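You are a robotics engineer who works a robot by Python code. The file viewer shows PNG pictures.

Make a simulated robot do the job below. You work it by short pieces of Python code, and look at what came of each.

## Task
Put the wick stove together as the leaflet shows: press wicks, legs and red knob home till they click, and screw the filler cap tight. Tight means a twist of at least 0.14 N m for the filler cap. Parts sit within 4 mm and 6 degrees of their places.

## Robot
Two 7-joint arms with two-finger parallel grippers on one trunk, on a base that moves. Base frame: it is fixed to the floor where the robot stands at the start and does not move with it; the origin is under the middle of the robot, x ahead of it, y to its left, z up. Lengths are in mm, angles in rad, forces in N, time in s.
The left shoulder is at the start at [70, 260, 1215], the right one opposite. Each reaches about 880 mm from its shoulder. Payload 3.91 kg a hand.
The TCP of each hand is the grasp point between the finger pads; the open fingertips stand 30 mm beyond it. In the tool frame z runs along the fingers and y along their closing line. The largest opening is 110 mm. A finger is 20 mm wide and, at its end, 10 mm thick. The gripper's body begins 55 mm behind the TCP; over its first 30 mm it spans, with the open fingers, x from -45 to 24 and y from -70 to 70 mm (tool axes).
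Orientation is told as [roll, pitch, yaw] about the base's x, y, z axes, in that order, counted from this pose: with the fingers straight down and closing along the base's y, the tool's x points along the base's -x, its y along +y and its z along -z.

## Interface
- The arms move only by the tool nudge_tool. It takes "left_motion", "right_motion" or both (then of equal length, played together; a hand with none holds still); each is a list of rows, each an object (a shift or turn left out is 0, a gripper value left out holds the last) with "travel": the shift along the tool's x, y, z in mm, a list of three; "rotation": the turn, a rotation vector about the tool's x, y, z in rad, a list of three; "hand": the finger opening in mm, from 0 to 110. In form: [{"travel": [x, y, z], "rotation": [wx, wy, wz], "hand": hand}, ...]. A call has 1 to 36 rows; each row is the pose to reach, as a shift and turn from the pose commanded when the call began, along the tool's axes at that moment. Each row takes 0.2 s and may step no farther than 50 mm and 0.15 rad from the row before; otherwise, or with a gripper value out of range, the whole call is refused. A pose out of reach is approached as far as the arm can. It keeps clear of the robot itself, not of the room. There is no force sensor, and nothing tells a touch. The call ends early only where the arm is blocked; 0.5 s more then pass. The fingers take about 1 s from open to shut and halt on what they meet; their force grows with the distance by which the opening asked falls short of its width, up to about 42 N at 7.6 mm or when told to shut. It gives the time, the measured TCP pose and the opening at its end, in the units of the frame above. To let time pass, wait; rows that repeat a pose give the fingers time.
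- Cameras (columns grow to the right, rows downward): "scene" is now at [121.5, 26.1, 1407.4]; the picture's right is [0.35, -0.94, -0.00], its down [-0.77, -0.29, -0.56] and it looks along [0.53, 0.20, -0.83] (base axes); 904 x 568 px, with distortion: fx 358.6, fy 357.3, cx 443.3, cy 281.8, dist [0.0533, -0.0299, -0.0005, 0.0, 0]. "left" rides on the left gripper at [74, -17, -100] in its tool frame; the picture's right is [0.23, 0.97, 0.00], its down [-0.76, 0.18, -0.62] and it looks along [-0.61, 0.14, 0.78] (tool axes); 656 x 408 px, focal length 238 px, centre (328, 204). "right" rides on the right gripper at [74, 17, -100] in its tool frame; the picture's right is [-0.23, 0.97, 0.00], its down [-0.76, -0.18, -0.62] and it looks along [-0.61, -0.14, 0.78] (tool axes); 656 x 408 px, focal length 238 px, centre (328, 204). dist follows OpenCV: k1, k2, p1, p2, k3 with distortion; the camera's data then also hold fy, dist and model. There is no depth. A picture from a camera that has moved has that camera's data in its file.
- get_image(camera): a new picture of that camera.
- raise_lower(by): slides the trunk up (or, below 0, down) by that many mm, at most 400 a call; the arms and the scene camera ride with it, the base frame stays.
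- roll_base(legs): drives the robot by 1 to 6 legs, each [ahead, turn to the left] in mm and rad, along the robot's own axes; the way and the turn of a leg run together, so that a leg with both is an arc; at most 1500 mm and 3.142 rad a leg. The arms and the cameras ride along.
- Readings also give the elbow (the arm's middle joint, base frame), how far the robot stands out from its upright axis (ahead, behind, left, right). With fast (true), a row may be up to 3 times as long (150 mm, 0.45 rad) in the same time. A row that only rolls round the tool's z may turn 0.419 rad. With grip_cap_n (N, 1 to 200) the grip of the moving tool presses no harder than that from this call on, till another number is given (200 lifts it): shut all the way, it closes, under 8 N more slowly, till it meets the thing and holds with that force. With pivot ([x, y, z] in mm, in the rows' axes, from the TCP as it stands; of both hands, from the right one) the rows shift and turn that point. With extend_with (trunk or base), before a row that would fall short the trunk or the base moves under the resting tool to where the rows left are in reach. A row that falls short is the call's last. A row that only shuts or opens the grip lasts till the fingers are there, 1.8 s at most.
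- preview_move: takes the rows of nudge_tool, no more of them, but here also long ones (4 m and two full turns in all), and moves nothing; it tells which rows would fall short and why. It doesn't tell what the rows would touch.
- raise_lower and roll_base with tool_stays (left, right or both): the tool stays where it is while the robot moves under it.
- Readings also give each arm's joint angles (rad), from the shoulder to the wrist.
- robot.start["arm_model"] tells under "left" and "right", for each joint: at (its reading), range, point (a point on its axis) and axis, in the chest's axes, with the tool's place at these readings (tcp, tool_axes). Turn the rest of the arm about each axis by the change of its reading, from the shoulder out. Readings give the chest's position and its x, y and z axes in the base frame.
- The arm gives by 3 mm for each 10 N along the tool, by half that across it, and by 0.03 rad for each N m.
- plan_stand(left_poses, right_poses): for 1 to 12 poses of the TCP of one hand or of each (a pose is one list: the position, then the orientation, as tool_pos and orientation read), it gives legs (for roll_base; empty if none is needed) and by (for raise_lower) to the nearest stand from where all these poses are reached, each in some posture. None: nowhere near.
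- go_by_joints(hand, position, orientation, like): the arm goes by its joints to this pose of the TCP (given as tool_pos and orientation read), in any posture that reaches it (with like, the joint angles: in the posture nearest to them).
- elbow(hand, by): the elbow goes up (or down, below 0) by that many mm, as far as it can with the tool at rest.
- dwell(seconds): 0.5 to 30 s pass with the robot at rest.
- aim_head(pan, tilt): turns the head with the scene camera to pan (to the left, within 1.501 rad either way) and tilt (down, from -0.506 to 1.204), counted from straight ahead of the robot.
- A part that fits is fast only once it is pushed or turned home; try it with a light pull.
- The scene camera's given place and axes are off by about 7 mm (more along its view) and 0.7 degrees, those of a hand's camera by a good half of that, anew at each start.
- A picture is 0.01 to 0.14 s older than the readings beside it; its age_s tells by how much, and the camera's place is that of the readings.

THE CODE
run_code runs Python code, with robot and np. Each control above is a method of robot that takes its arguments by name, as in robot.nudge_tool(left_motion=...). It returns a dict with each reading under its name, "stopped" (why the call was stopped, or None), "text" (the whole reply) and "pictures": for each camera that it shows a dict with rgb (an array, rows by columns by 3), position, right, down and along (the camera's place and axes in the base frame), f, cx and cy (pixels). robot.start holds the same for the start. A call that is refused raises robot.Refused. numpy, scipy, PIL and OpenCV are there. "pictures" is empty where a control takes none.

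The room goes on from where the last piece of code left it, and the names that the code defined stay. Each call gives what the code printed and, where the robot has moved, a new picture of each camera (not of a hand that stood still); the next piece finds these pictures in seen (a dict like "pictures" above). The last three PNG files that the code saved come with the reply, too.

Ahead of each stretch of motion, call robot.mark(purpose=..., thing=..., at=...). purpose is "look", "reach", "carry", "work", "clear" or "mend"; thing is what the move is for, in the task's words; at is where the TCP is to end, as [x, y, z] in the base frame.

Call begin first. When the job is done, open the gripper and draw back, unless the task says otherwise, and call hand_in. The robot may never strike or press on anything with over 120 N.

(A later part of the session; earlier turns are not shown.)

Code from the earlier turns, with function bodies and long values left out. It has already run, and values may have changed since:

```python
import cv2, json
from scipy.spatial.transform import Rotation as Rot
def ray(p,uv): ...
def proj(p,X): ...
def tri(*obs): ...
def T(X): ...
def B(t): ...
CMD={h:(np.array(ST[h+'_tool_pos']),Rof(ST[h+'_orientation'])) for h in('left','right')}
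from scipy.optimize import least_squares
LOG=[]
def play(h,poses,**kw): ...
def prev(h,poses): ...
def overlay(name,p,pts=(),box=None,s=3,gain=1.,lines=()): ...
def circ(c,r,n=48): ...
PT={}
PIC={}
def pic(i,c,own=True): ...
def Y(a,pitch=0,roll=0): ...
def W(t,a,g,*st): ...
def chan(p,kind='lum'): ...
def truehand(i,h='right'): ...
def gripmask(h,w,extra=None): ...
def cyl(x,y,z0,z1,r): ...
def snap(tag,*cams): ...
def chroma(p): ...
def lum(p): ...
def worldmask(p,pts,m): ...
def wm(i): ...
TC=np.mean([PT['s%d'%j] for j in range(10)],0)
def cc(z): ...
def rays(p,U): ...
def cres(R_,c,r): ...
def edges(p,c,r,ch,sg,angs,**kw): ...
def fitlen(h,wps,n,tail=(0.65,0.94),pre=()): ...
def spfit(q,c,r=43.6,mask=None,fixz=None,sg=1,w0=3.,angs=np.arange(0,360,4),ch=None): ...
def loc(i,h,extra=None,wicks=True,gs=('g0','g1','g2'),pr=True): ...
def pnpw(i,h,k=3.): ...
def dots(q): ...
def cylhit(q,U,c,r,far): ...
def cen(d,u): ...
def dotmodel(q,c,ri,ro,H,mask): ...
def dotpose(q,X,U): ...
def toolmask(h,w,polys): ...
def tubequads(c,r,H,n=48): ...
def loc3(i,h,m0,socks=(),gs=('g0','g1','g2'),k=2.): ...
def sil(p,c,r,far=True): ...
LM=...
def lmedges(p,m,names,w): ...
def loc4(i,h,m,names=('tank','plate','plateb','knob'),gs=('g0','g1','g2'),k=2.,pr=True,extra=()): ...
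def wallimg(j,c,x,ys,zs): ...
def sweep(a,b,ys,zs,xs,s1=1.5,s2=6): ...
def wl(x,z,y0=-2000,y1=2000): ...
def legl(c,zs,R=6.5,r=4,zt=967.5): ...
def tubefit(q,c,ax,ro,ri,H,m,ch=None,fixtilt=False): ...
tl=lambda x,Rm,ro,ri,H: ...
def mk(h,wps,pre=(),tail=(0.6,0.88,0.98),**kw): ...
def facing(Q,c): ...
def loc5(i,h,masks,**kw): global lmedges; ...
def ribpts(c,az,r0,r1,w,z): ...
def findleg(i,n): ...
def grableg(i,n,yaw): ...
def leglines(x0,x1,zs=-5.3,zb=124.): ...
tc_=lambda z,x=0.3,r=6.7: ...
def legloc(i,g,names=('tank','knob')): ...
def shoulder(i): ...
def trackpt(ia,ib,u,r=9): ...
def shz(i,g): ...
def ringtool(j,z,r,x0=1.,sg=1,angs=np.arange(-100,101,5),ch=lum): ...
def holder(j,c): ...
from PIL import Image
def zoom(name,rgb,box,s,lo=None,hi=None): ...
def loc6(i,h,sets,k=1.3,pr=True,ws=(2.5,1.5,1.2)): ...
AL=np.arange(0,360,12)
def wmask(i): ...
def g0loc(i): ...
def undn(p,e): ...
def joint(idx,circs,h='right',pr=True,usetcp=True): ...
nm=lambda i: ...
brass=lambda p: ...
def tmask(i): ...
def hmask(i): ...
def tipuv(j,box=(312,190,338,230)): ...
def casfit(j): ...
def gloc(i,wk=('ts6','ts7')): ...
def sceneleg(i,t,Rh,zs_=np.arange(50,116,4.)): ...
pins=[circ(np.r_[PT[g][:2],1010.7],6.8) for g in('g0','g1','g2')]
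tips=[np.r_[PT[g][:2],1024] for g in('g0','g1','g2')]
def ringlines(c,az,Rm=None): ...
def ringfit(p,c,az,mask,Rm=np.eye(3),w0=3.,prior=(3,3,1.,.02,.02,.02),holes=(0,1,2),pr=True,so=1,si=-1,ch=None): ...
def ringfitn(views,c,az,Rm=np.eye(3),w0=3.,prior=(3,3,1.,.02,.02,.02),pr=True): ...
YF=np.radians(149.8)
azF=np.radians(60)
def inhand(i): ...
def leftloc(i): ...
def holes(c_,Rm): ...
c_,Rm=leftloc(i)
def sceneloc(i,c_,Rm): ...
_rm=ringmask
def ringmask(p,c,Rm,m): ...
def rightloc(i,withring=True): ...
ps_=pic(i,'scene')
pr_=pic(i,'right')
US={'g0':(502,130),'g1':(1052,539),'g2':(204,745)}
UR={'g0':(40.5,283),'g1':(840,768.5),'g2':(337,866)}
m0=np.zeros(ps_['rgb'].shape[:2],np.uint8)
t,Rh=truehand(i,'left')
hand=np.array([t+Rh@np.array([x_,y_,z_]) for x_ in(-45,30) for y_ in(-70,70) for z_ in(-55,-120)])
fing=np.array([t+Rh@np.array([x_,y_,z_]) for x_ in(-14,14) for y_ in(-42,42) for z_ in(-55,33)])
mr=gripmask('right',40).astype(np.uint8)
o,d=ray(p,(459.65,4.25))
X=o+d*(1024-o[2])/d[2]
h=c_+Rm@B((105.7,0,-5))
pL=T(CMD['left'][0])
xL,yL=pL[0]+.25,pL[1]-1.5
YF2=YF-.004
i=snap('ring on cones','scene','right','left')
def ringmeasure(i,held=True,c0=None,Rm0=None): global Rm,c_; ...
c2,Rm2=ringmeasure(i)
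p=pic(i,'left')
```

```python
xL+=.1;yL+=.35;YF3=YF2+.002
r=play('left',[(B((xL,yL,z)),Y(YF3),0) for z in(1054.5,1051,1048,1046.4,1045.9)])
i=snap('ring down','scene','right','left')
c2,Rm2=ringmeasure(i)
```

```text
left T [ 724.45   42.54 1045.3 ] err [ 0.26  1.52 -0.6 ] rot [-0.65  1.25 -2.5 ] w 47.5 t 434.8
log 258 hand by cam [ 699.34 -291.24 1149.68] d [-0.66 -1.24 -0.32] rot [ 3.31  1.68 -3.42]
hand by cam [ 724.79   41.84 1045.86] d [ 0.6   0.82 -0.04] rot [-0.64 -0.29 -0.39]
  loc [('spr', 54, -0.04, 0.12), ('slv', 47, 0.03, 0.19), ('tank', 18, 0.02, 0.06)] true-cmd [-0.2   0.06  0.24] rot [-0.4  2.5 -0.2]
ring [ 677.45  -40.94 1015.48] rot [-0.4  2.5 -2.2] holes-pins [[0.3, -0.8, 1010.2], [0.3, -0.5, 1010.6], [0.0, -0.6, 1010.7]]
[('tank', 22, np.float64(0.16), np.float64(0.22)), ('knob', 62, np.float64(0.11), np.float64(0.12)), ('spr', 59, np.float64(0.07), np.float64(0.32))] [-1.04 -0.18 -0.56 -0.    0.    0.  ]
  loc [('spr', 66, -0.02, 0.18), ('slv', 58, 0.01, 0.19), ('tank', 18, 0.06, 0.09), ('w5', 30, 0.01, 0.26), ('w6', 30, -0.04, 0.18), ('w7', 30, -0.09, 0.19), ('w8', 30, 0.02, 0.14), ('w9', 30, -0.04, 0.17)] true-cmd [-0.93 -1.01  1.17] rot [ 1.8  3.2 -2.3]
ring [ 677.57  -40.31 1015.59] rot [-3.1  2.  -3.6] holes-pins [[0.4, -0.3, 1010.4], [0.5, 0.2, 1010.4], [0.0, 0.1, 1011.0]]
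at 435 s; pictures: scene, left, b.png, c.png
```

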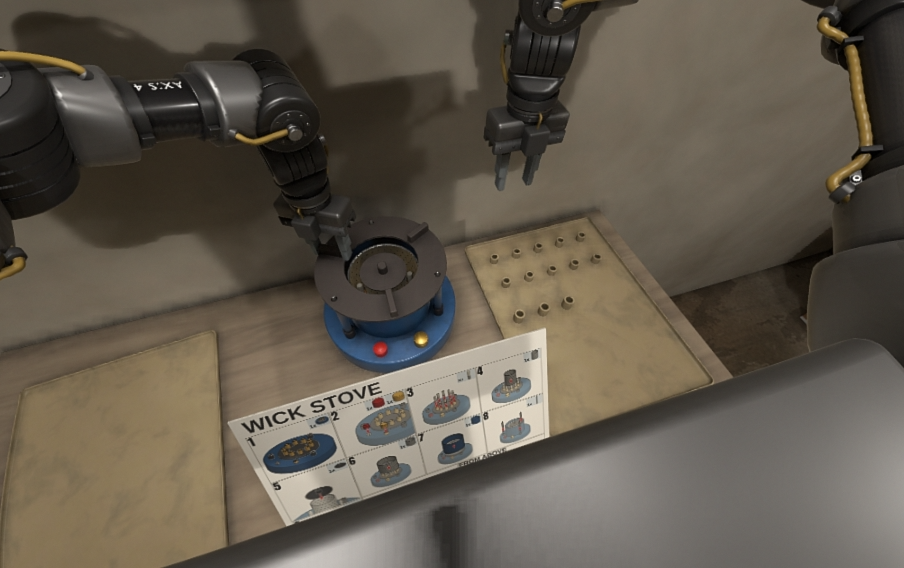

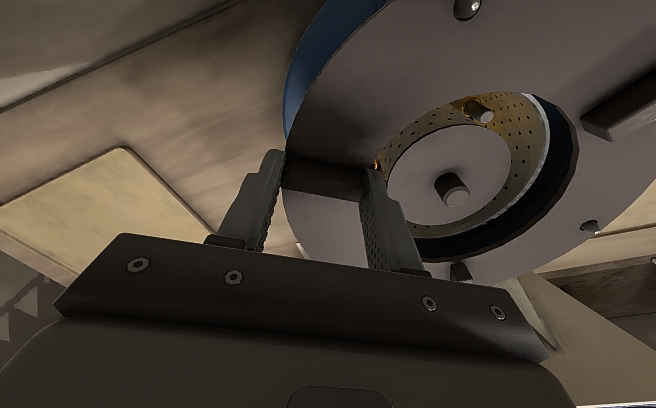

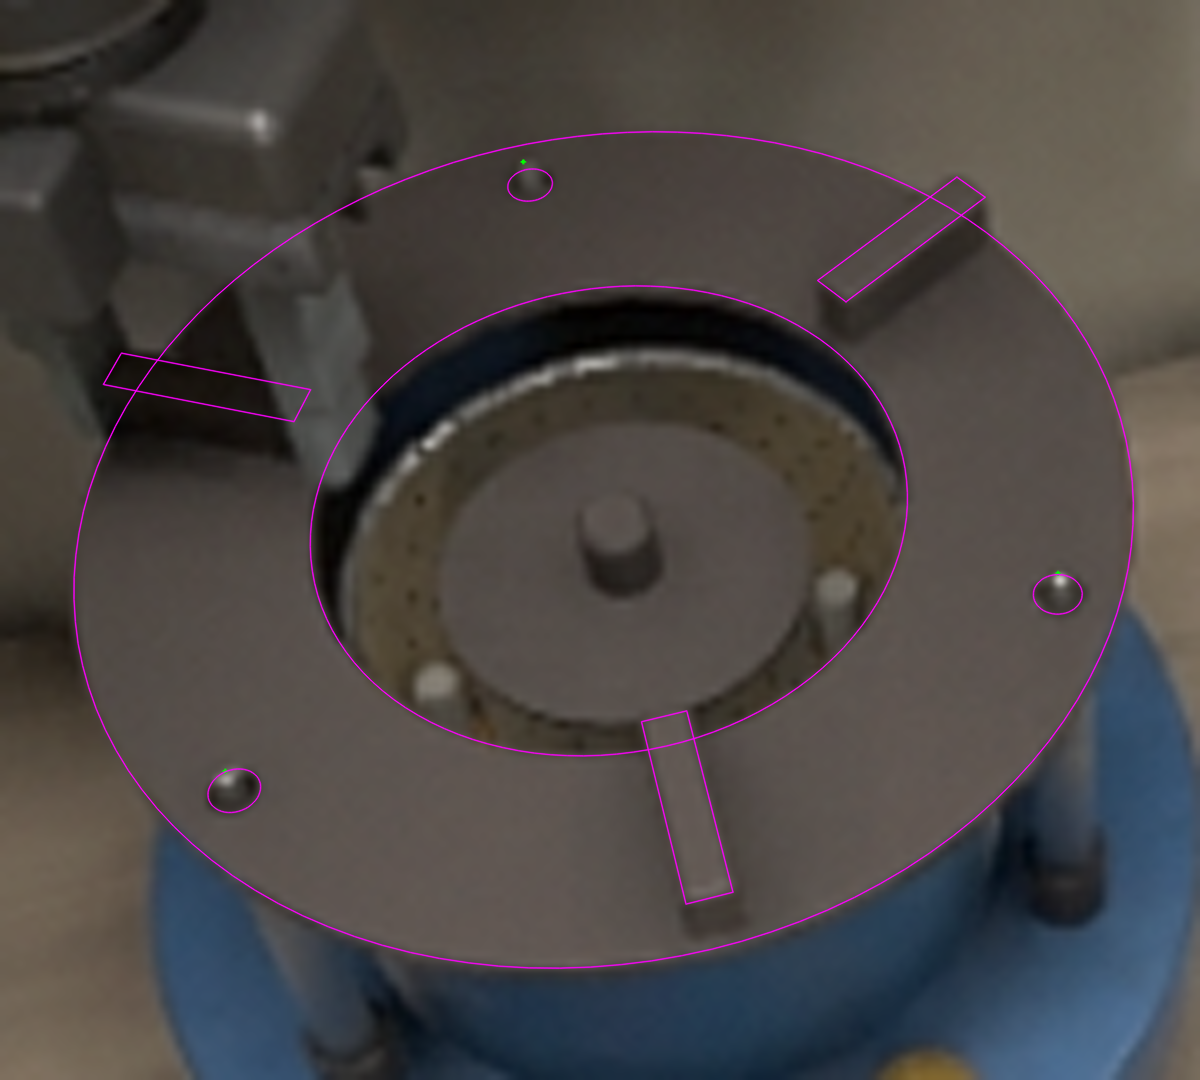

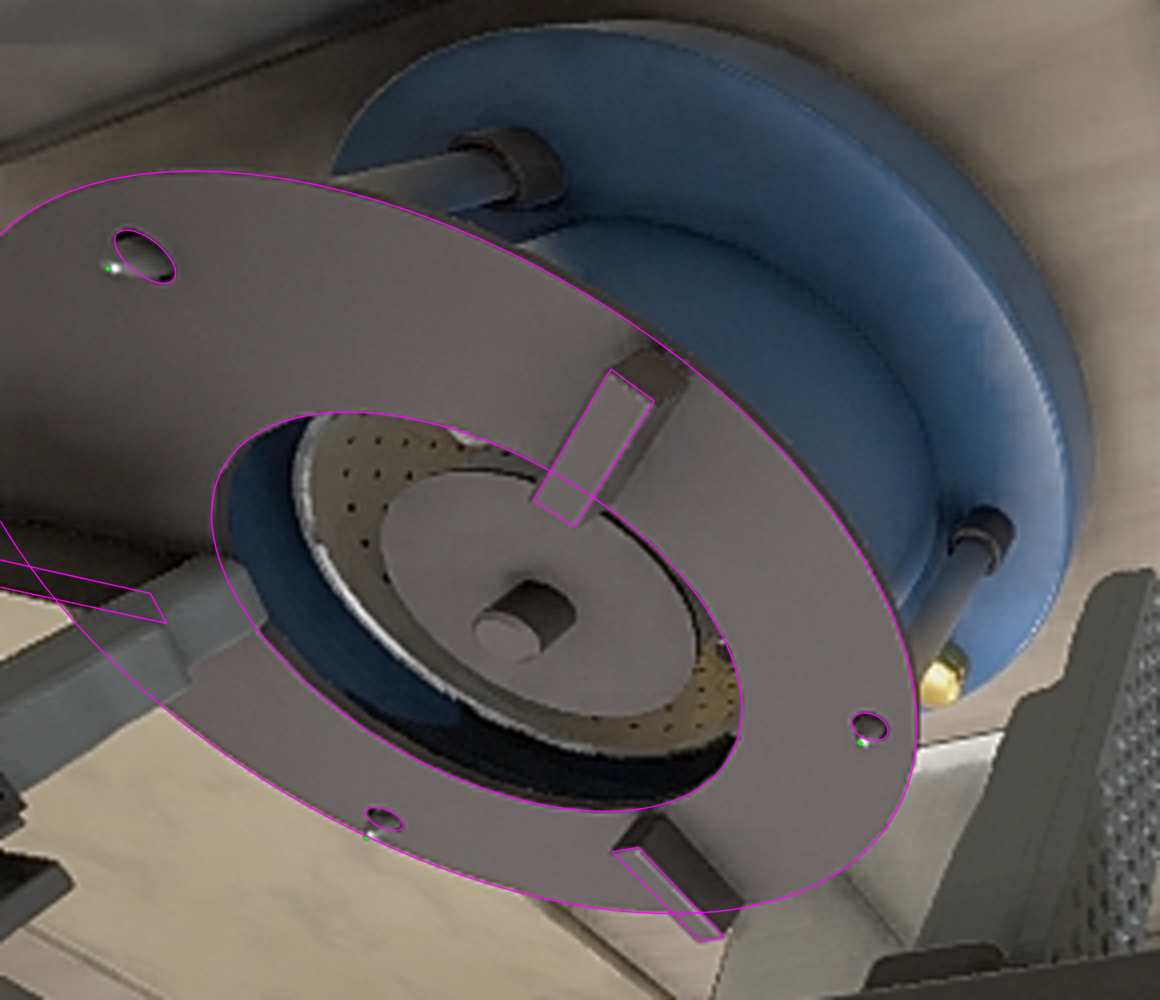

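```python
endL=(660,250,1130)
robot.mark(purpose='clear',thing='top ring',at=B(endL).tolist())
pre=[(B((xL,yL,1045.9)),Y(YF3),62),(B((xL,yL,1056)),Y(YF3),64),(B((xL,yL,1078)),Y(YF3),66)]
ps=mk('left',[W((718,70,1108),YF3,70),W(endL,YF3+.15,70)],pre=pre)
print(len(ps),prev('left',ps),[T(p).round(0).tolist() for p,_,_ in ps])
assert prev('left',ps).startswith('every')
r=play('left',ps)
i=snap('final','scene','right','left')
c3,Rm3=ringmeasure(i,held=False,c0=c2,Rm0=Rm2)
Image.fromarray(LOG[i]['pics']['scene']['rgb']).resize((1808,1136),Image.LANCZOS).save('/tmp/a.png')
```

```text
12 every row is in reach [[724.0, 41.0, 1046.0], [724.0, 41.0, 1056.0], [724.0, 41.0, 1078.0], [719.0, 67.0, 1107.0], [711.0, 98.0, 1115.0], [701.0, 131.0, 1122.0], [689.0, 168.0, 1126.0], [676.0, 207.0, 1129.0], [666.0, 233.0, 1130.0], [662.0, 245.0, 1130.0], [660.0, 249.0, 1130.0], [660.0, 250.0, 1130.0]]
left T [ 661.69  250.59 1129.1 ] err [ 1.69  0.59 -0.9 ] rot [-1.6  -3.8   3.49] w 69.8 t 437.7
log 259 hand by cam [ 699.18 -291.09 1149.87] d [-0.82 -1.09 -0.13] rot [ 3.28  1.51 -3.54]
hand by cam [ 658.35  249.66 1129.95] d [-1.65 -0.34 -0.05] rot [-0.6  -1.88  3.68]
[('tank', 22, np.float64(0.19), np.float64(0.2)), ('knob', 62, np.float64(0.13), np.float64(0.13)), ('spr', 59, np.float64(-0.03), np.float64(0.28))] [-0.88 -0.14 -0.73 -0.    0.   -0.  ]
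  loc [('spr', 66, -0.1, 0.21), ('slv', 56, 0.16, 0.34), ('tank', 18, 0.06, 0.1), ('w5', 30, -0.0, 0.11), ('w6', 30, 0.08, 0.2), ('w7', 30, -0.04, 0.16), ('w8', 30, -0.02, 0.15), ('w9', 30, -0.06, 0.12)] true-cmd [-1.41 -0.58  1.56] rot [ 1.5  2.4 -2.9]
ring [ 677.62  -40.11 1015.57] rot [-4.5 -0.1 -4.2] holes-pins [[0.4, -0.2, 1010.6], [0.6, 0.4, 1010.1], [0.0, 0.4, 1011.0]]
at 438 s; pictures: scene, left, b.png, c.png, a.png
```

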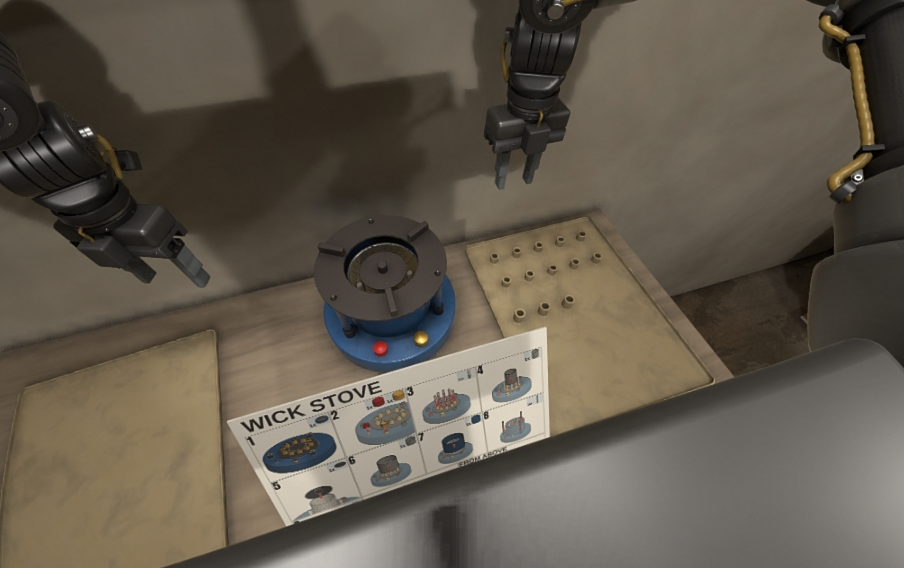

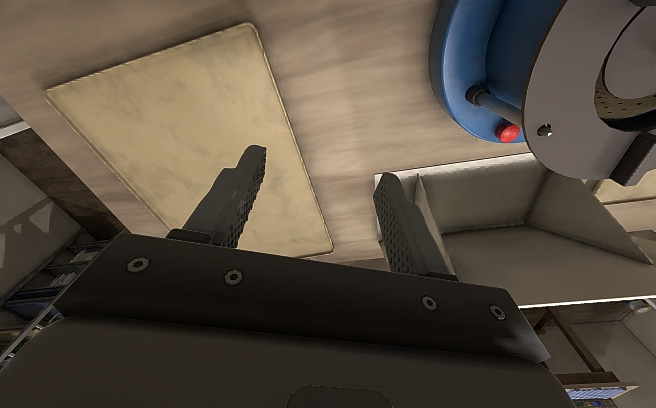

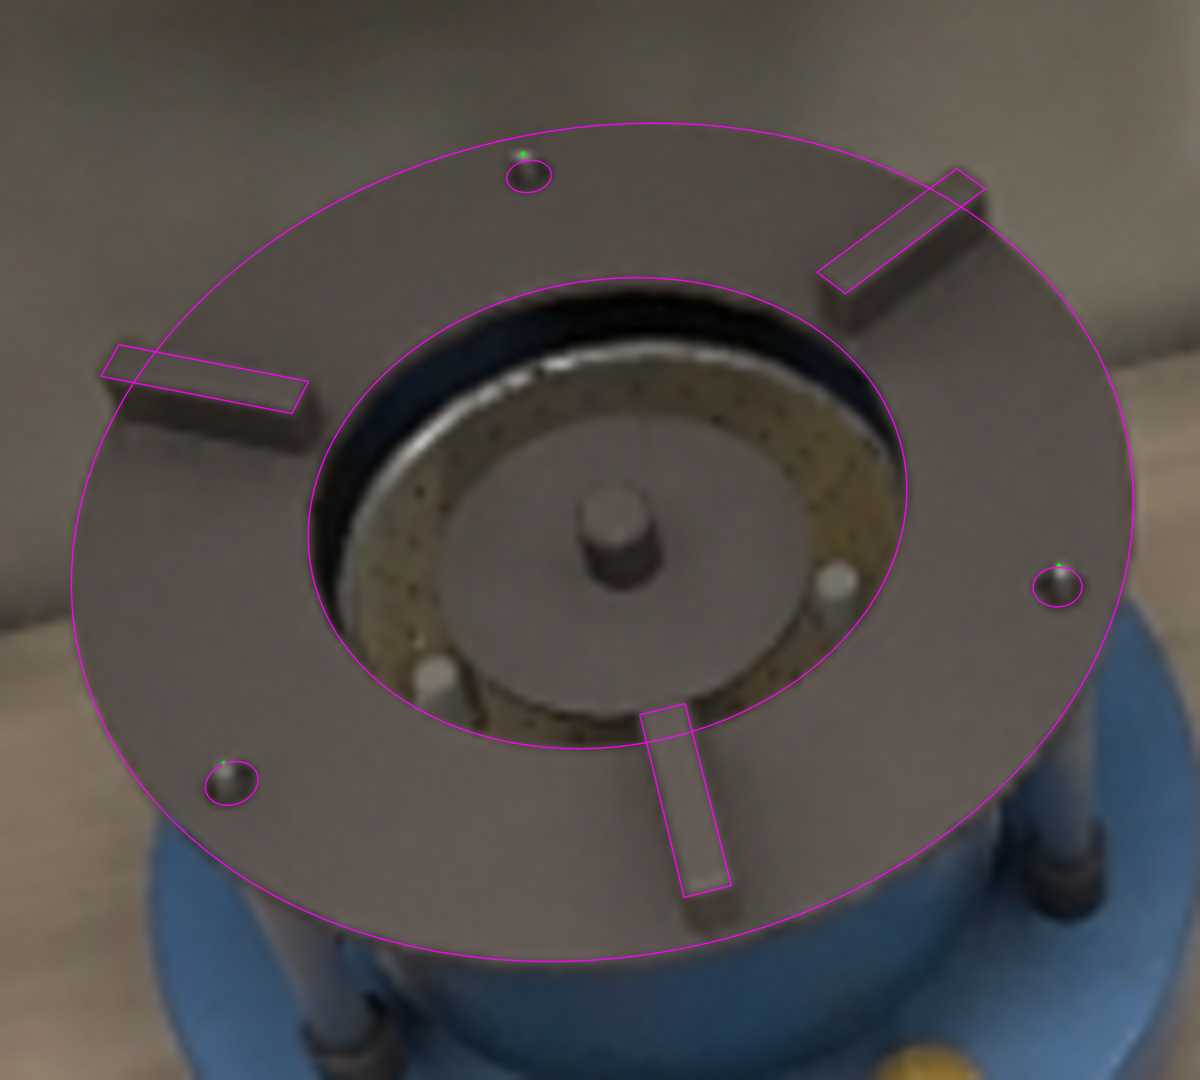

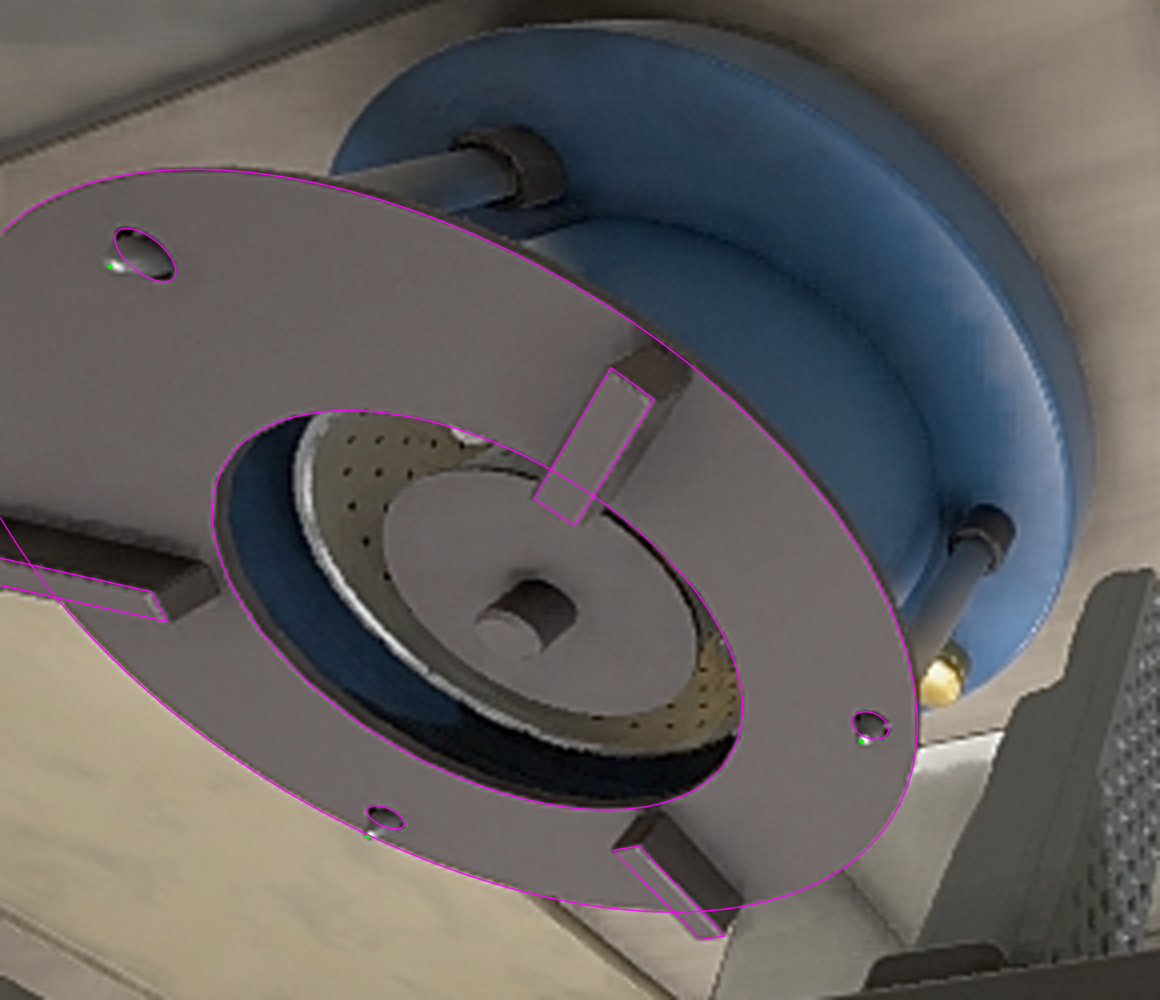

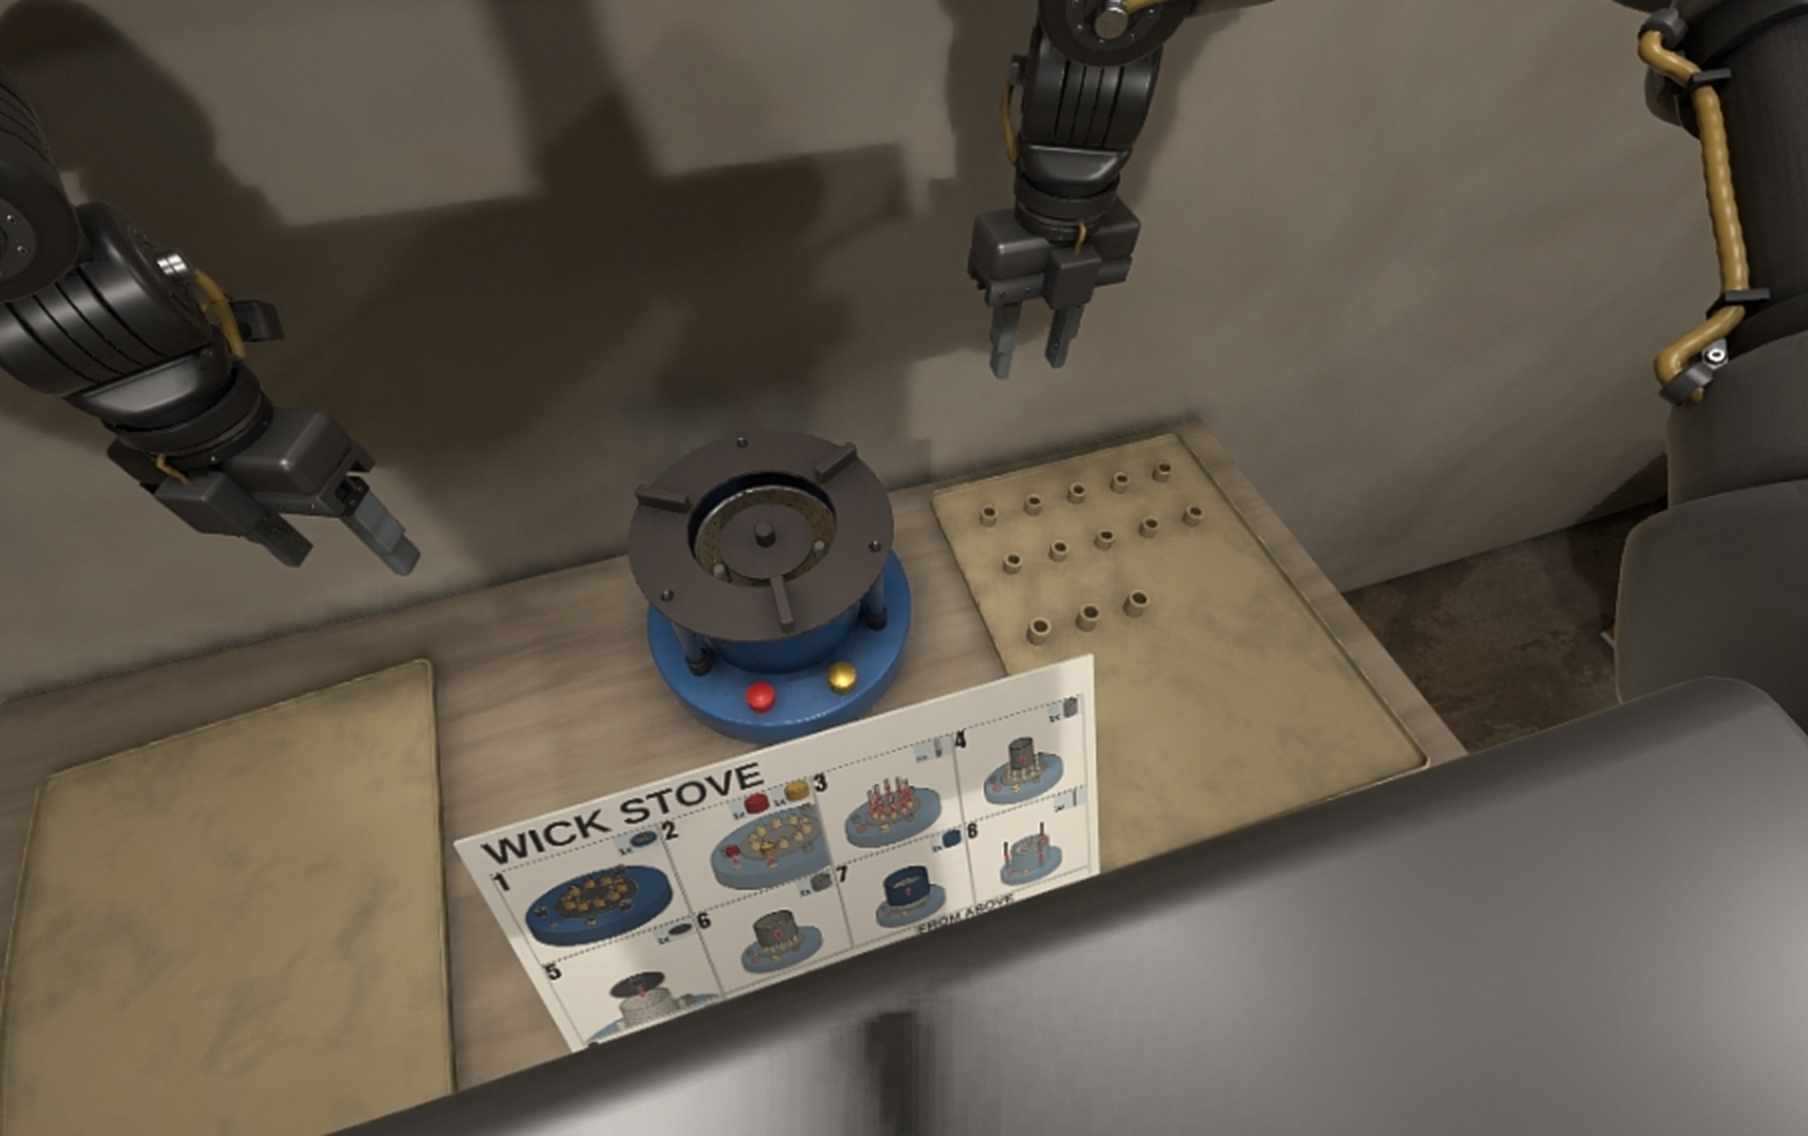

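```python
for j in(253,259):
    p=pic(j,'right');m=gripmask('right',40).astype(np.uint8)
    if j==259: m=ringmask(p,c3,Rm3,m)
    out=[]
    for n,c0,r_,chf,sg,an in(('spreader',cc(993.8),43.7,lum,0,sil(p,cc(993.8),43.7,True)),('outer sleeve',cc(990.3),67.6,lum,-1,sil(p,cc(990.3),67.6,True))):
        c=c0.copy()
        for w in(3,1.3):
            e=edges(p,c,r_,chf(p),sg,an,w=w,mask=m);R_=rays(p,e);s=least_squares(lambda x:cres(R_,np.r_[x,c0[2]],r_),c[:2],loss='cauchy',f_scale=.2);c=np.r_[s.x,c0[2]]
        out.append((n,T(c-c0)[:2].round(1).tolist(),len(e)))
    print(j,out)
def patch(j,X,h=14,s=10):
    p=pic(j,'scene');u=proj(p,X)[0];M=np.array([[1/s,0,u[0]-h],[0,1/s,u[1]-h]])
    return cv2.warpAffine(p['rgb'],M,(2*h*s,2*h*s),flags=cv2.INTER_CUBIC|cv2.WARP_INVERSE_MAP)
rows=[np.hstack([patch(j,X) for X in(LM['knob']['c'],PT['cap'],B((591,-40,890)))]) for j in(203,228,259)]
Image.fromarray(np.vstack(rows)).save('/tmp/a.png')
print('tank/ring offset',T(c3-cc(0))[:2].round(1),'tilt deg',np.degrees(np.linalg.norm(Rot.from_matrix(Rm3).as_rotvec()[:2])).round(2))
```

```text
253 [('spreader', [-0.3, -0.2], 66), ('outer sleeve', [0.8, -1.1], 69)]
259 [('spreader', [-0.5, -0.1], 66), ('outer sleeve', [1.3, -1.0], 58)]
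tank/ring offset [0.4 0.2] tilt deg 0.26
at 438 s; pictures: a.png
```

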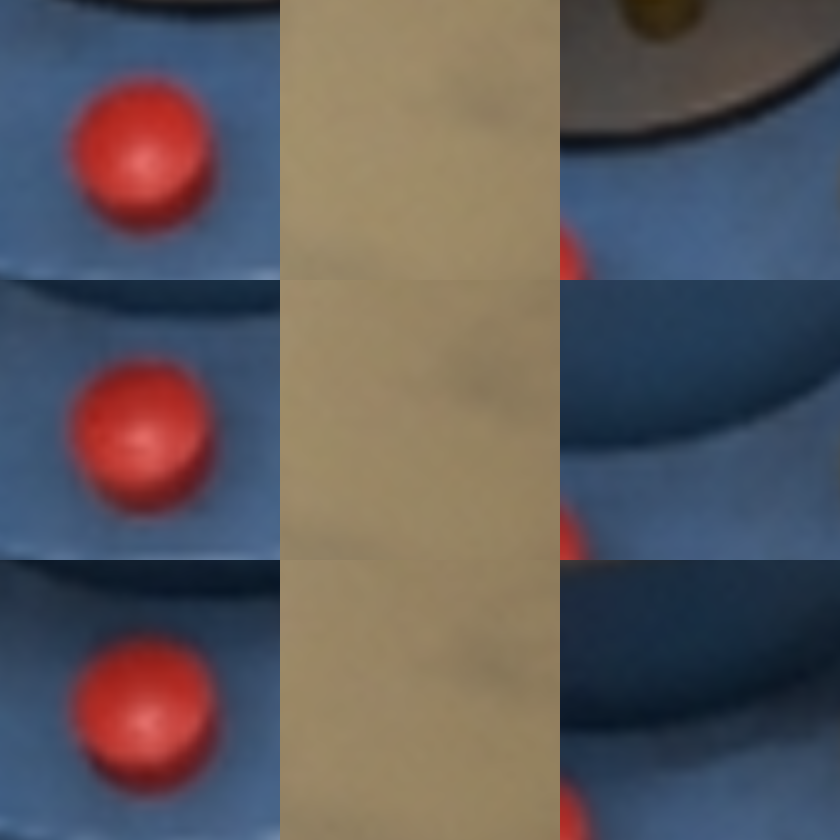

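Request:
hand_in()

```text
Handed in.
```

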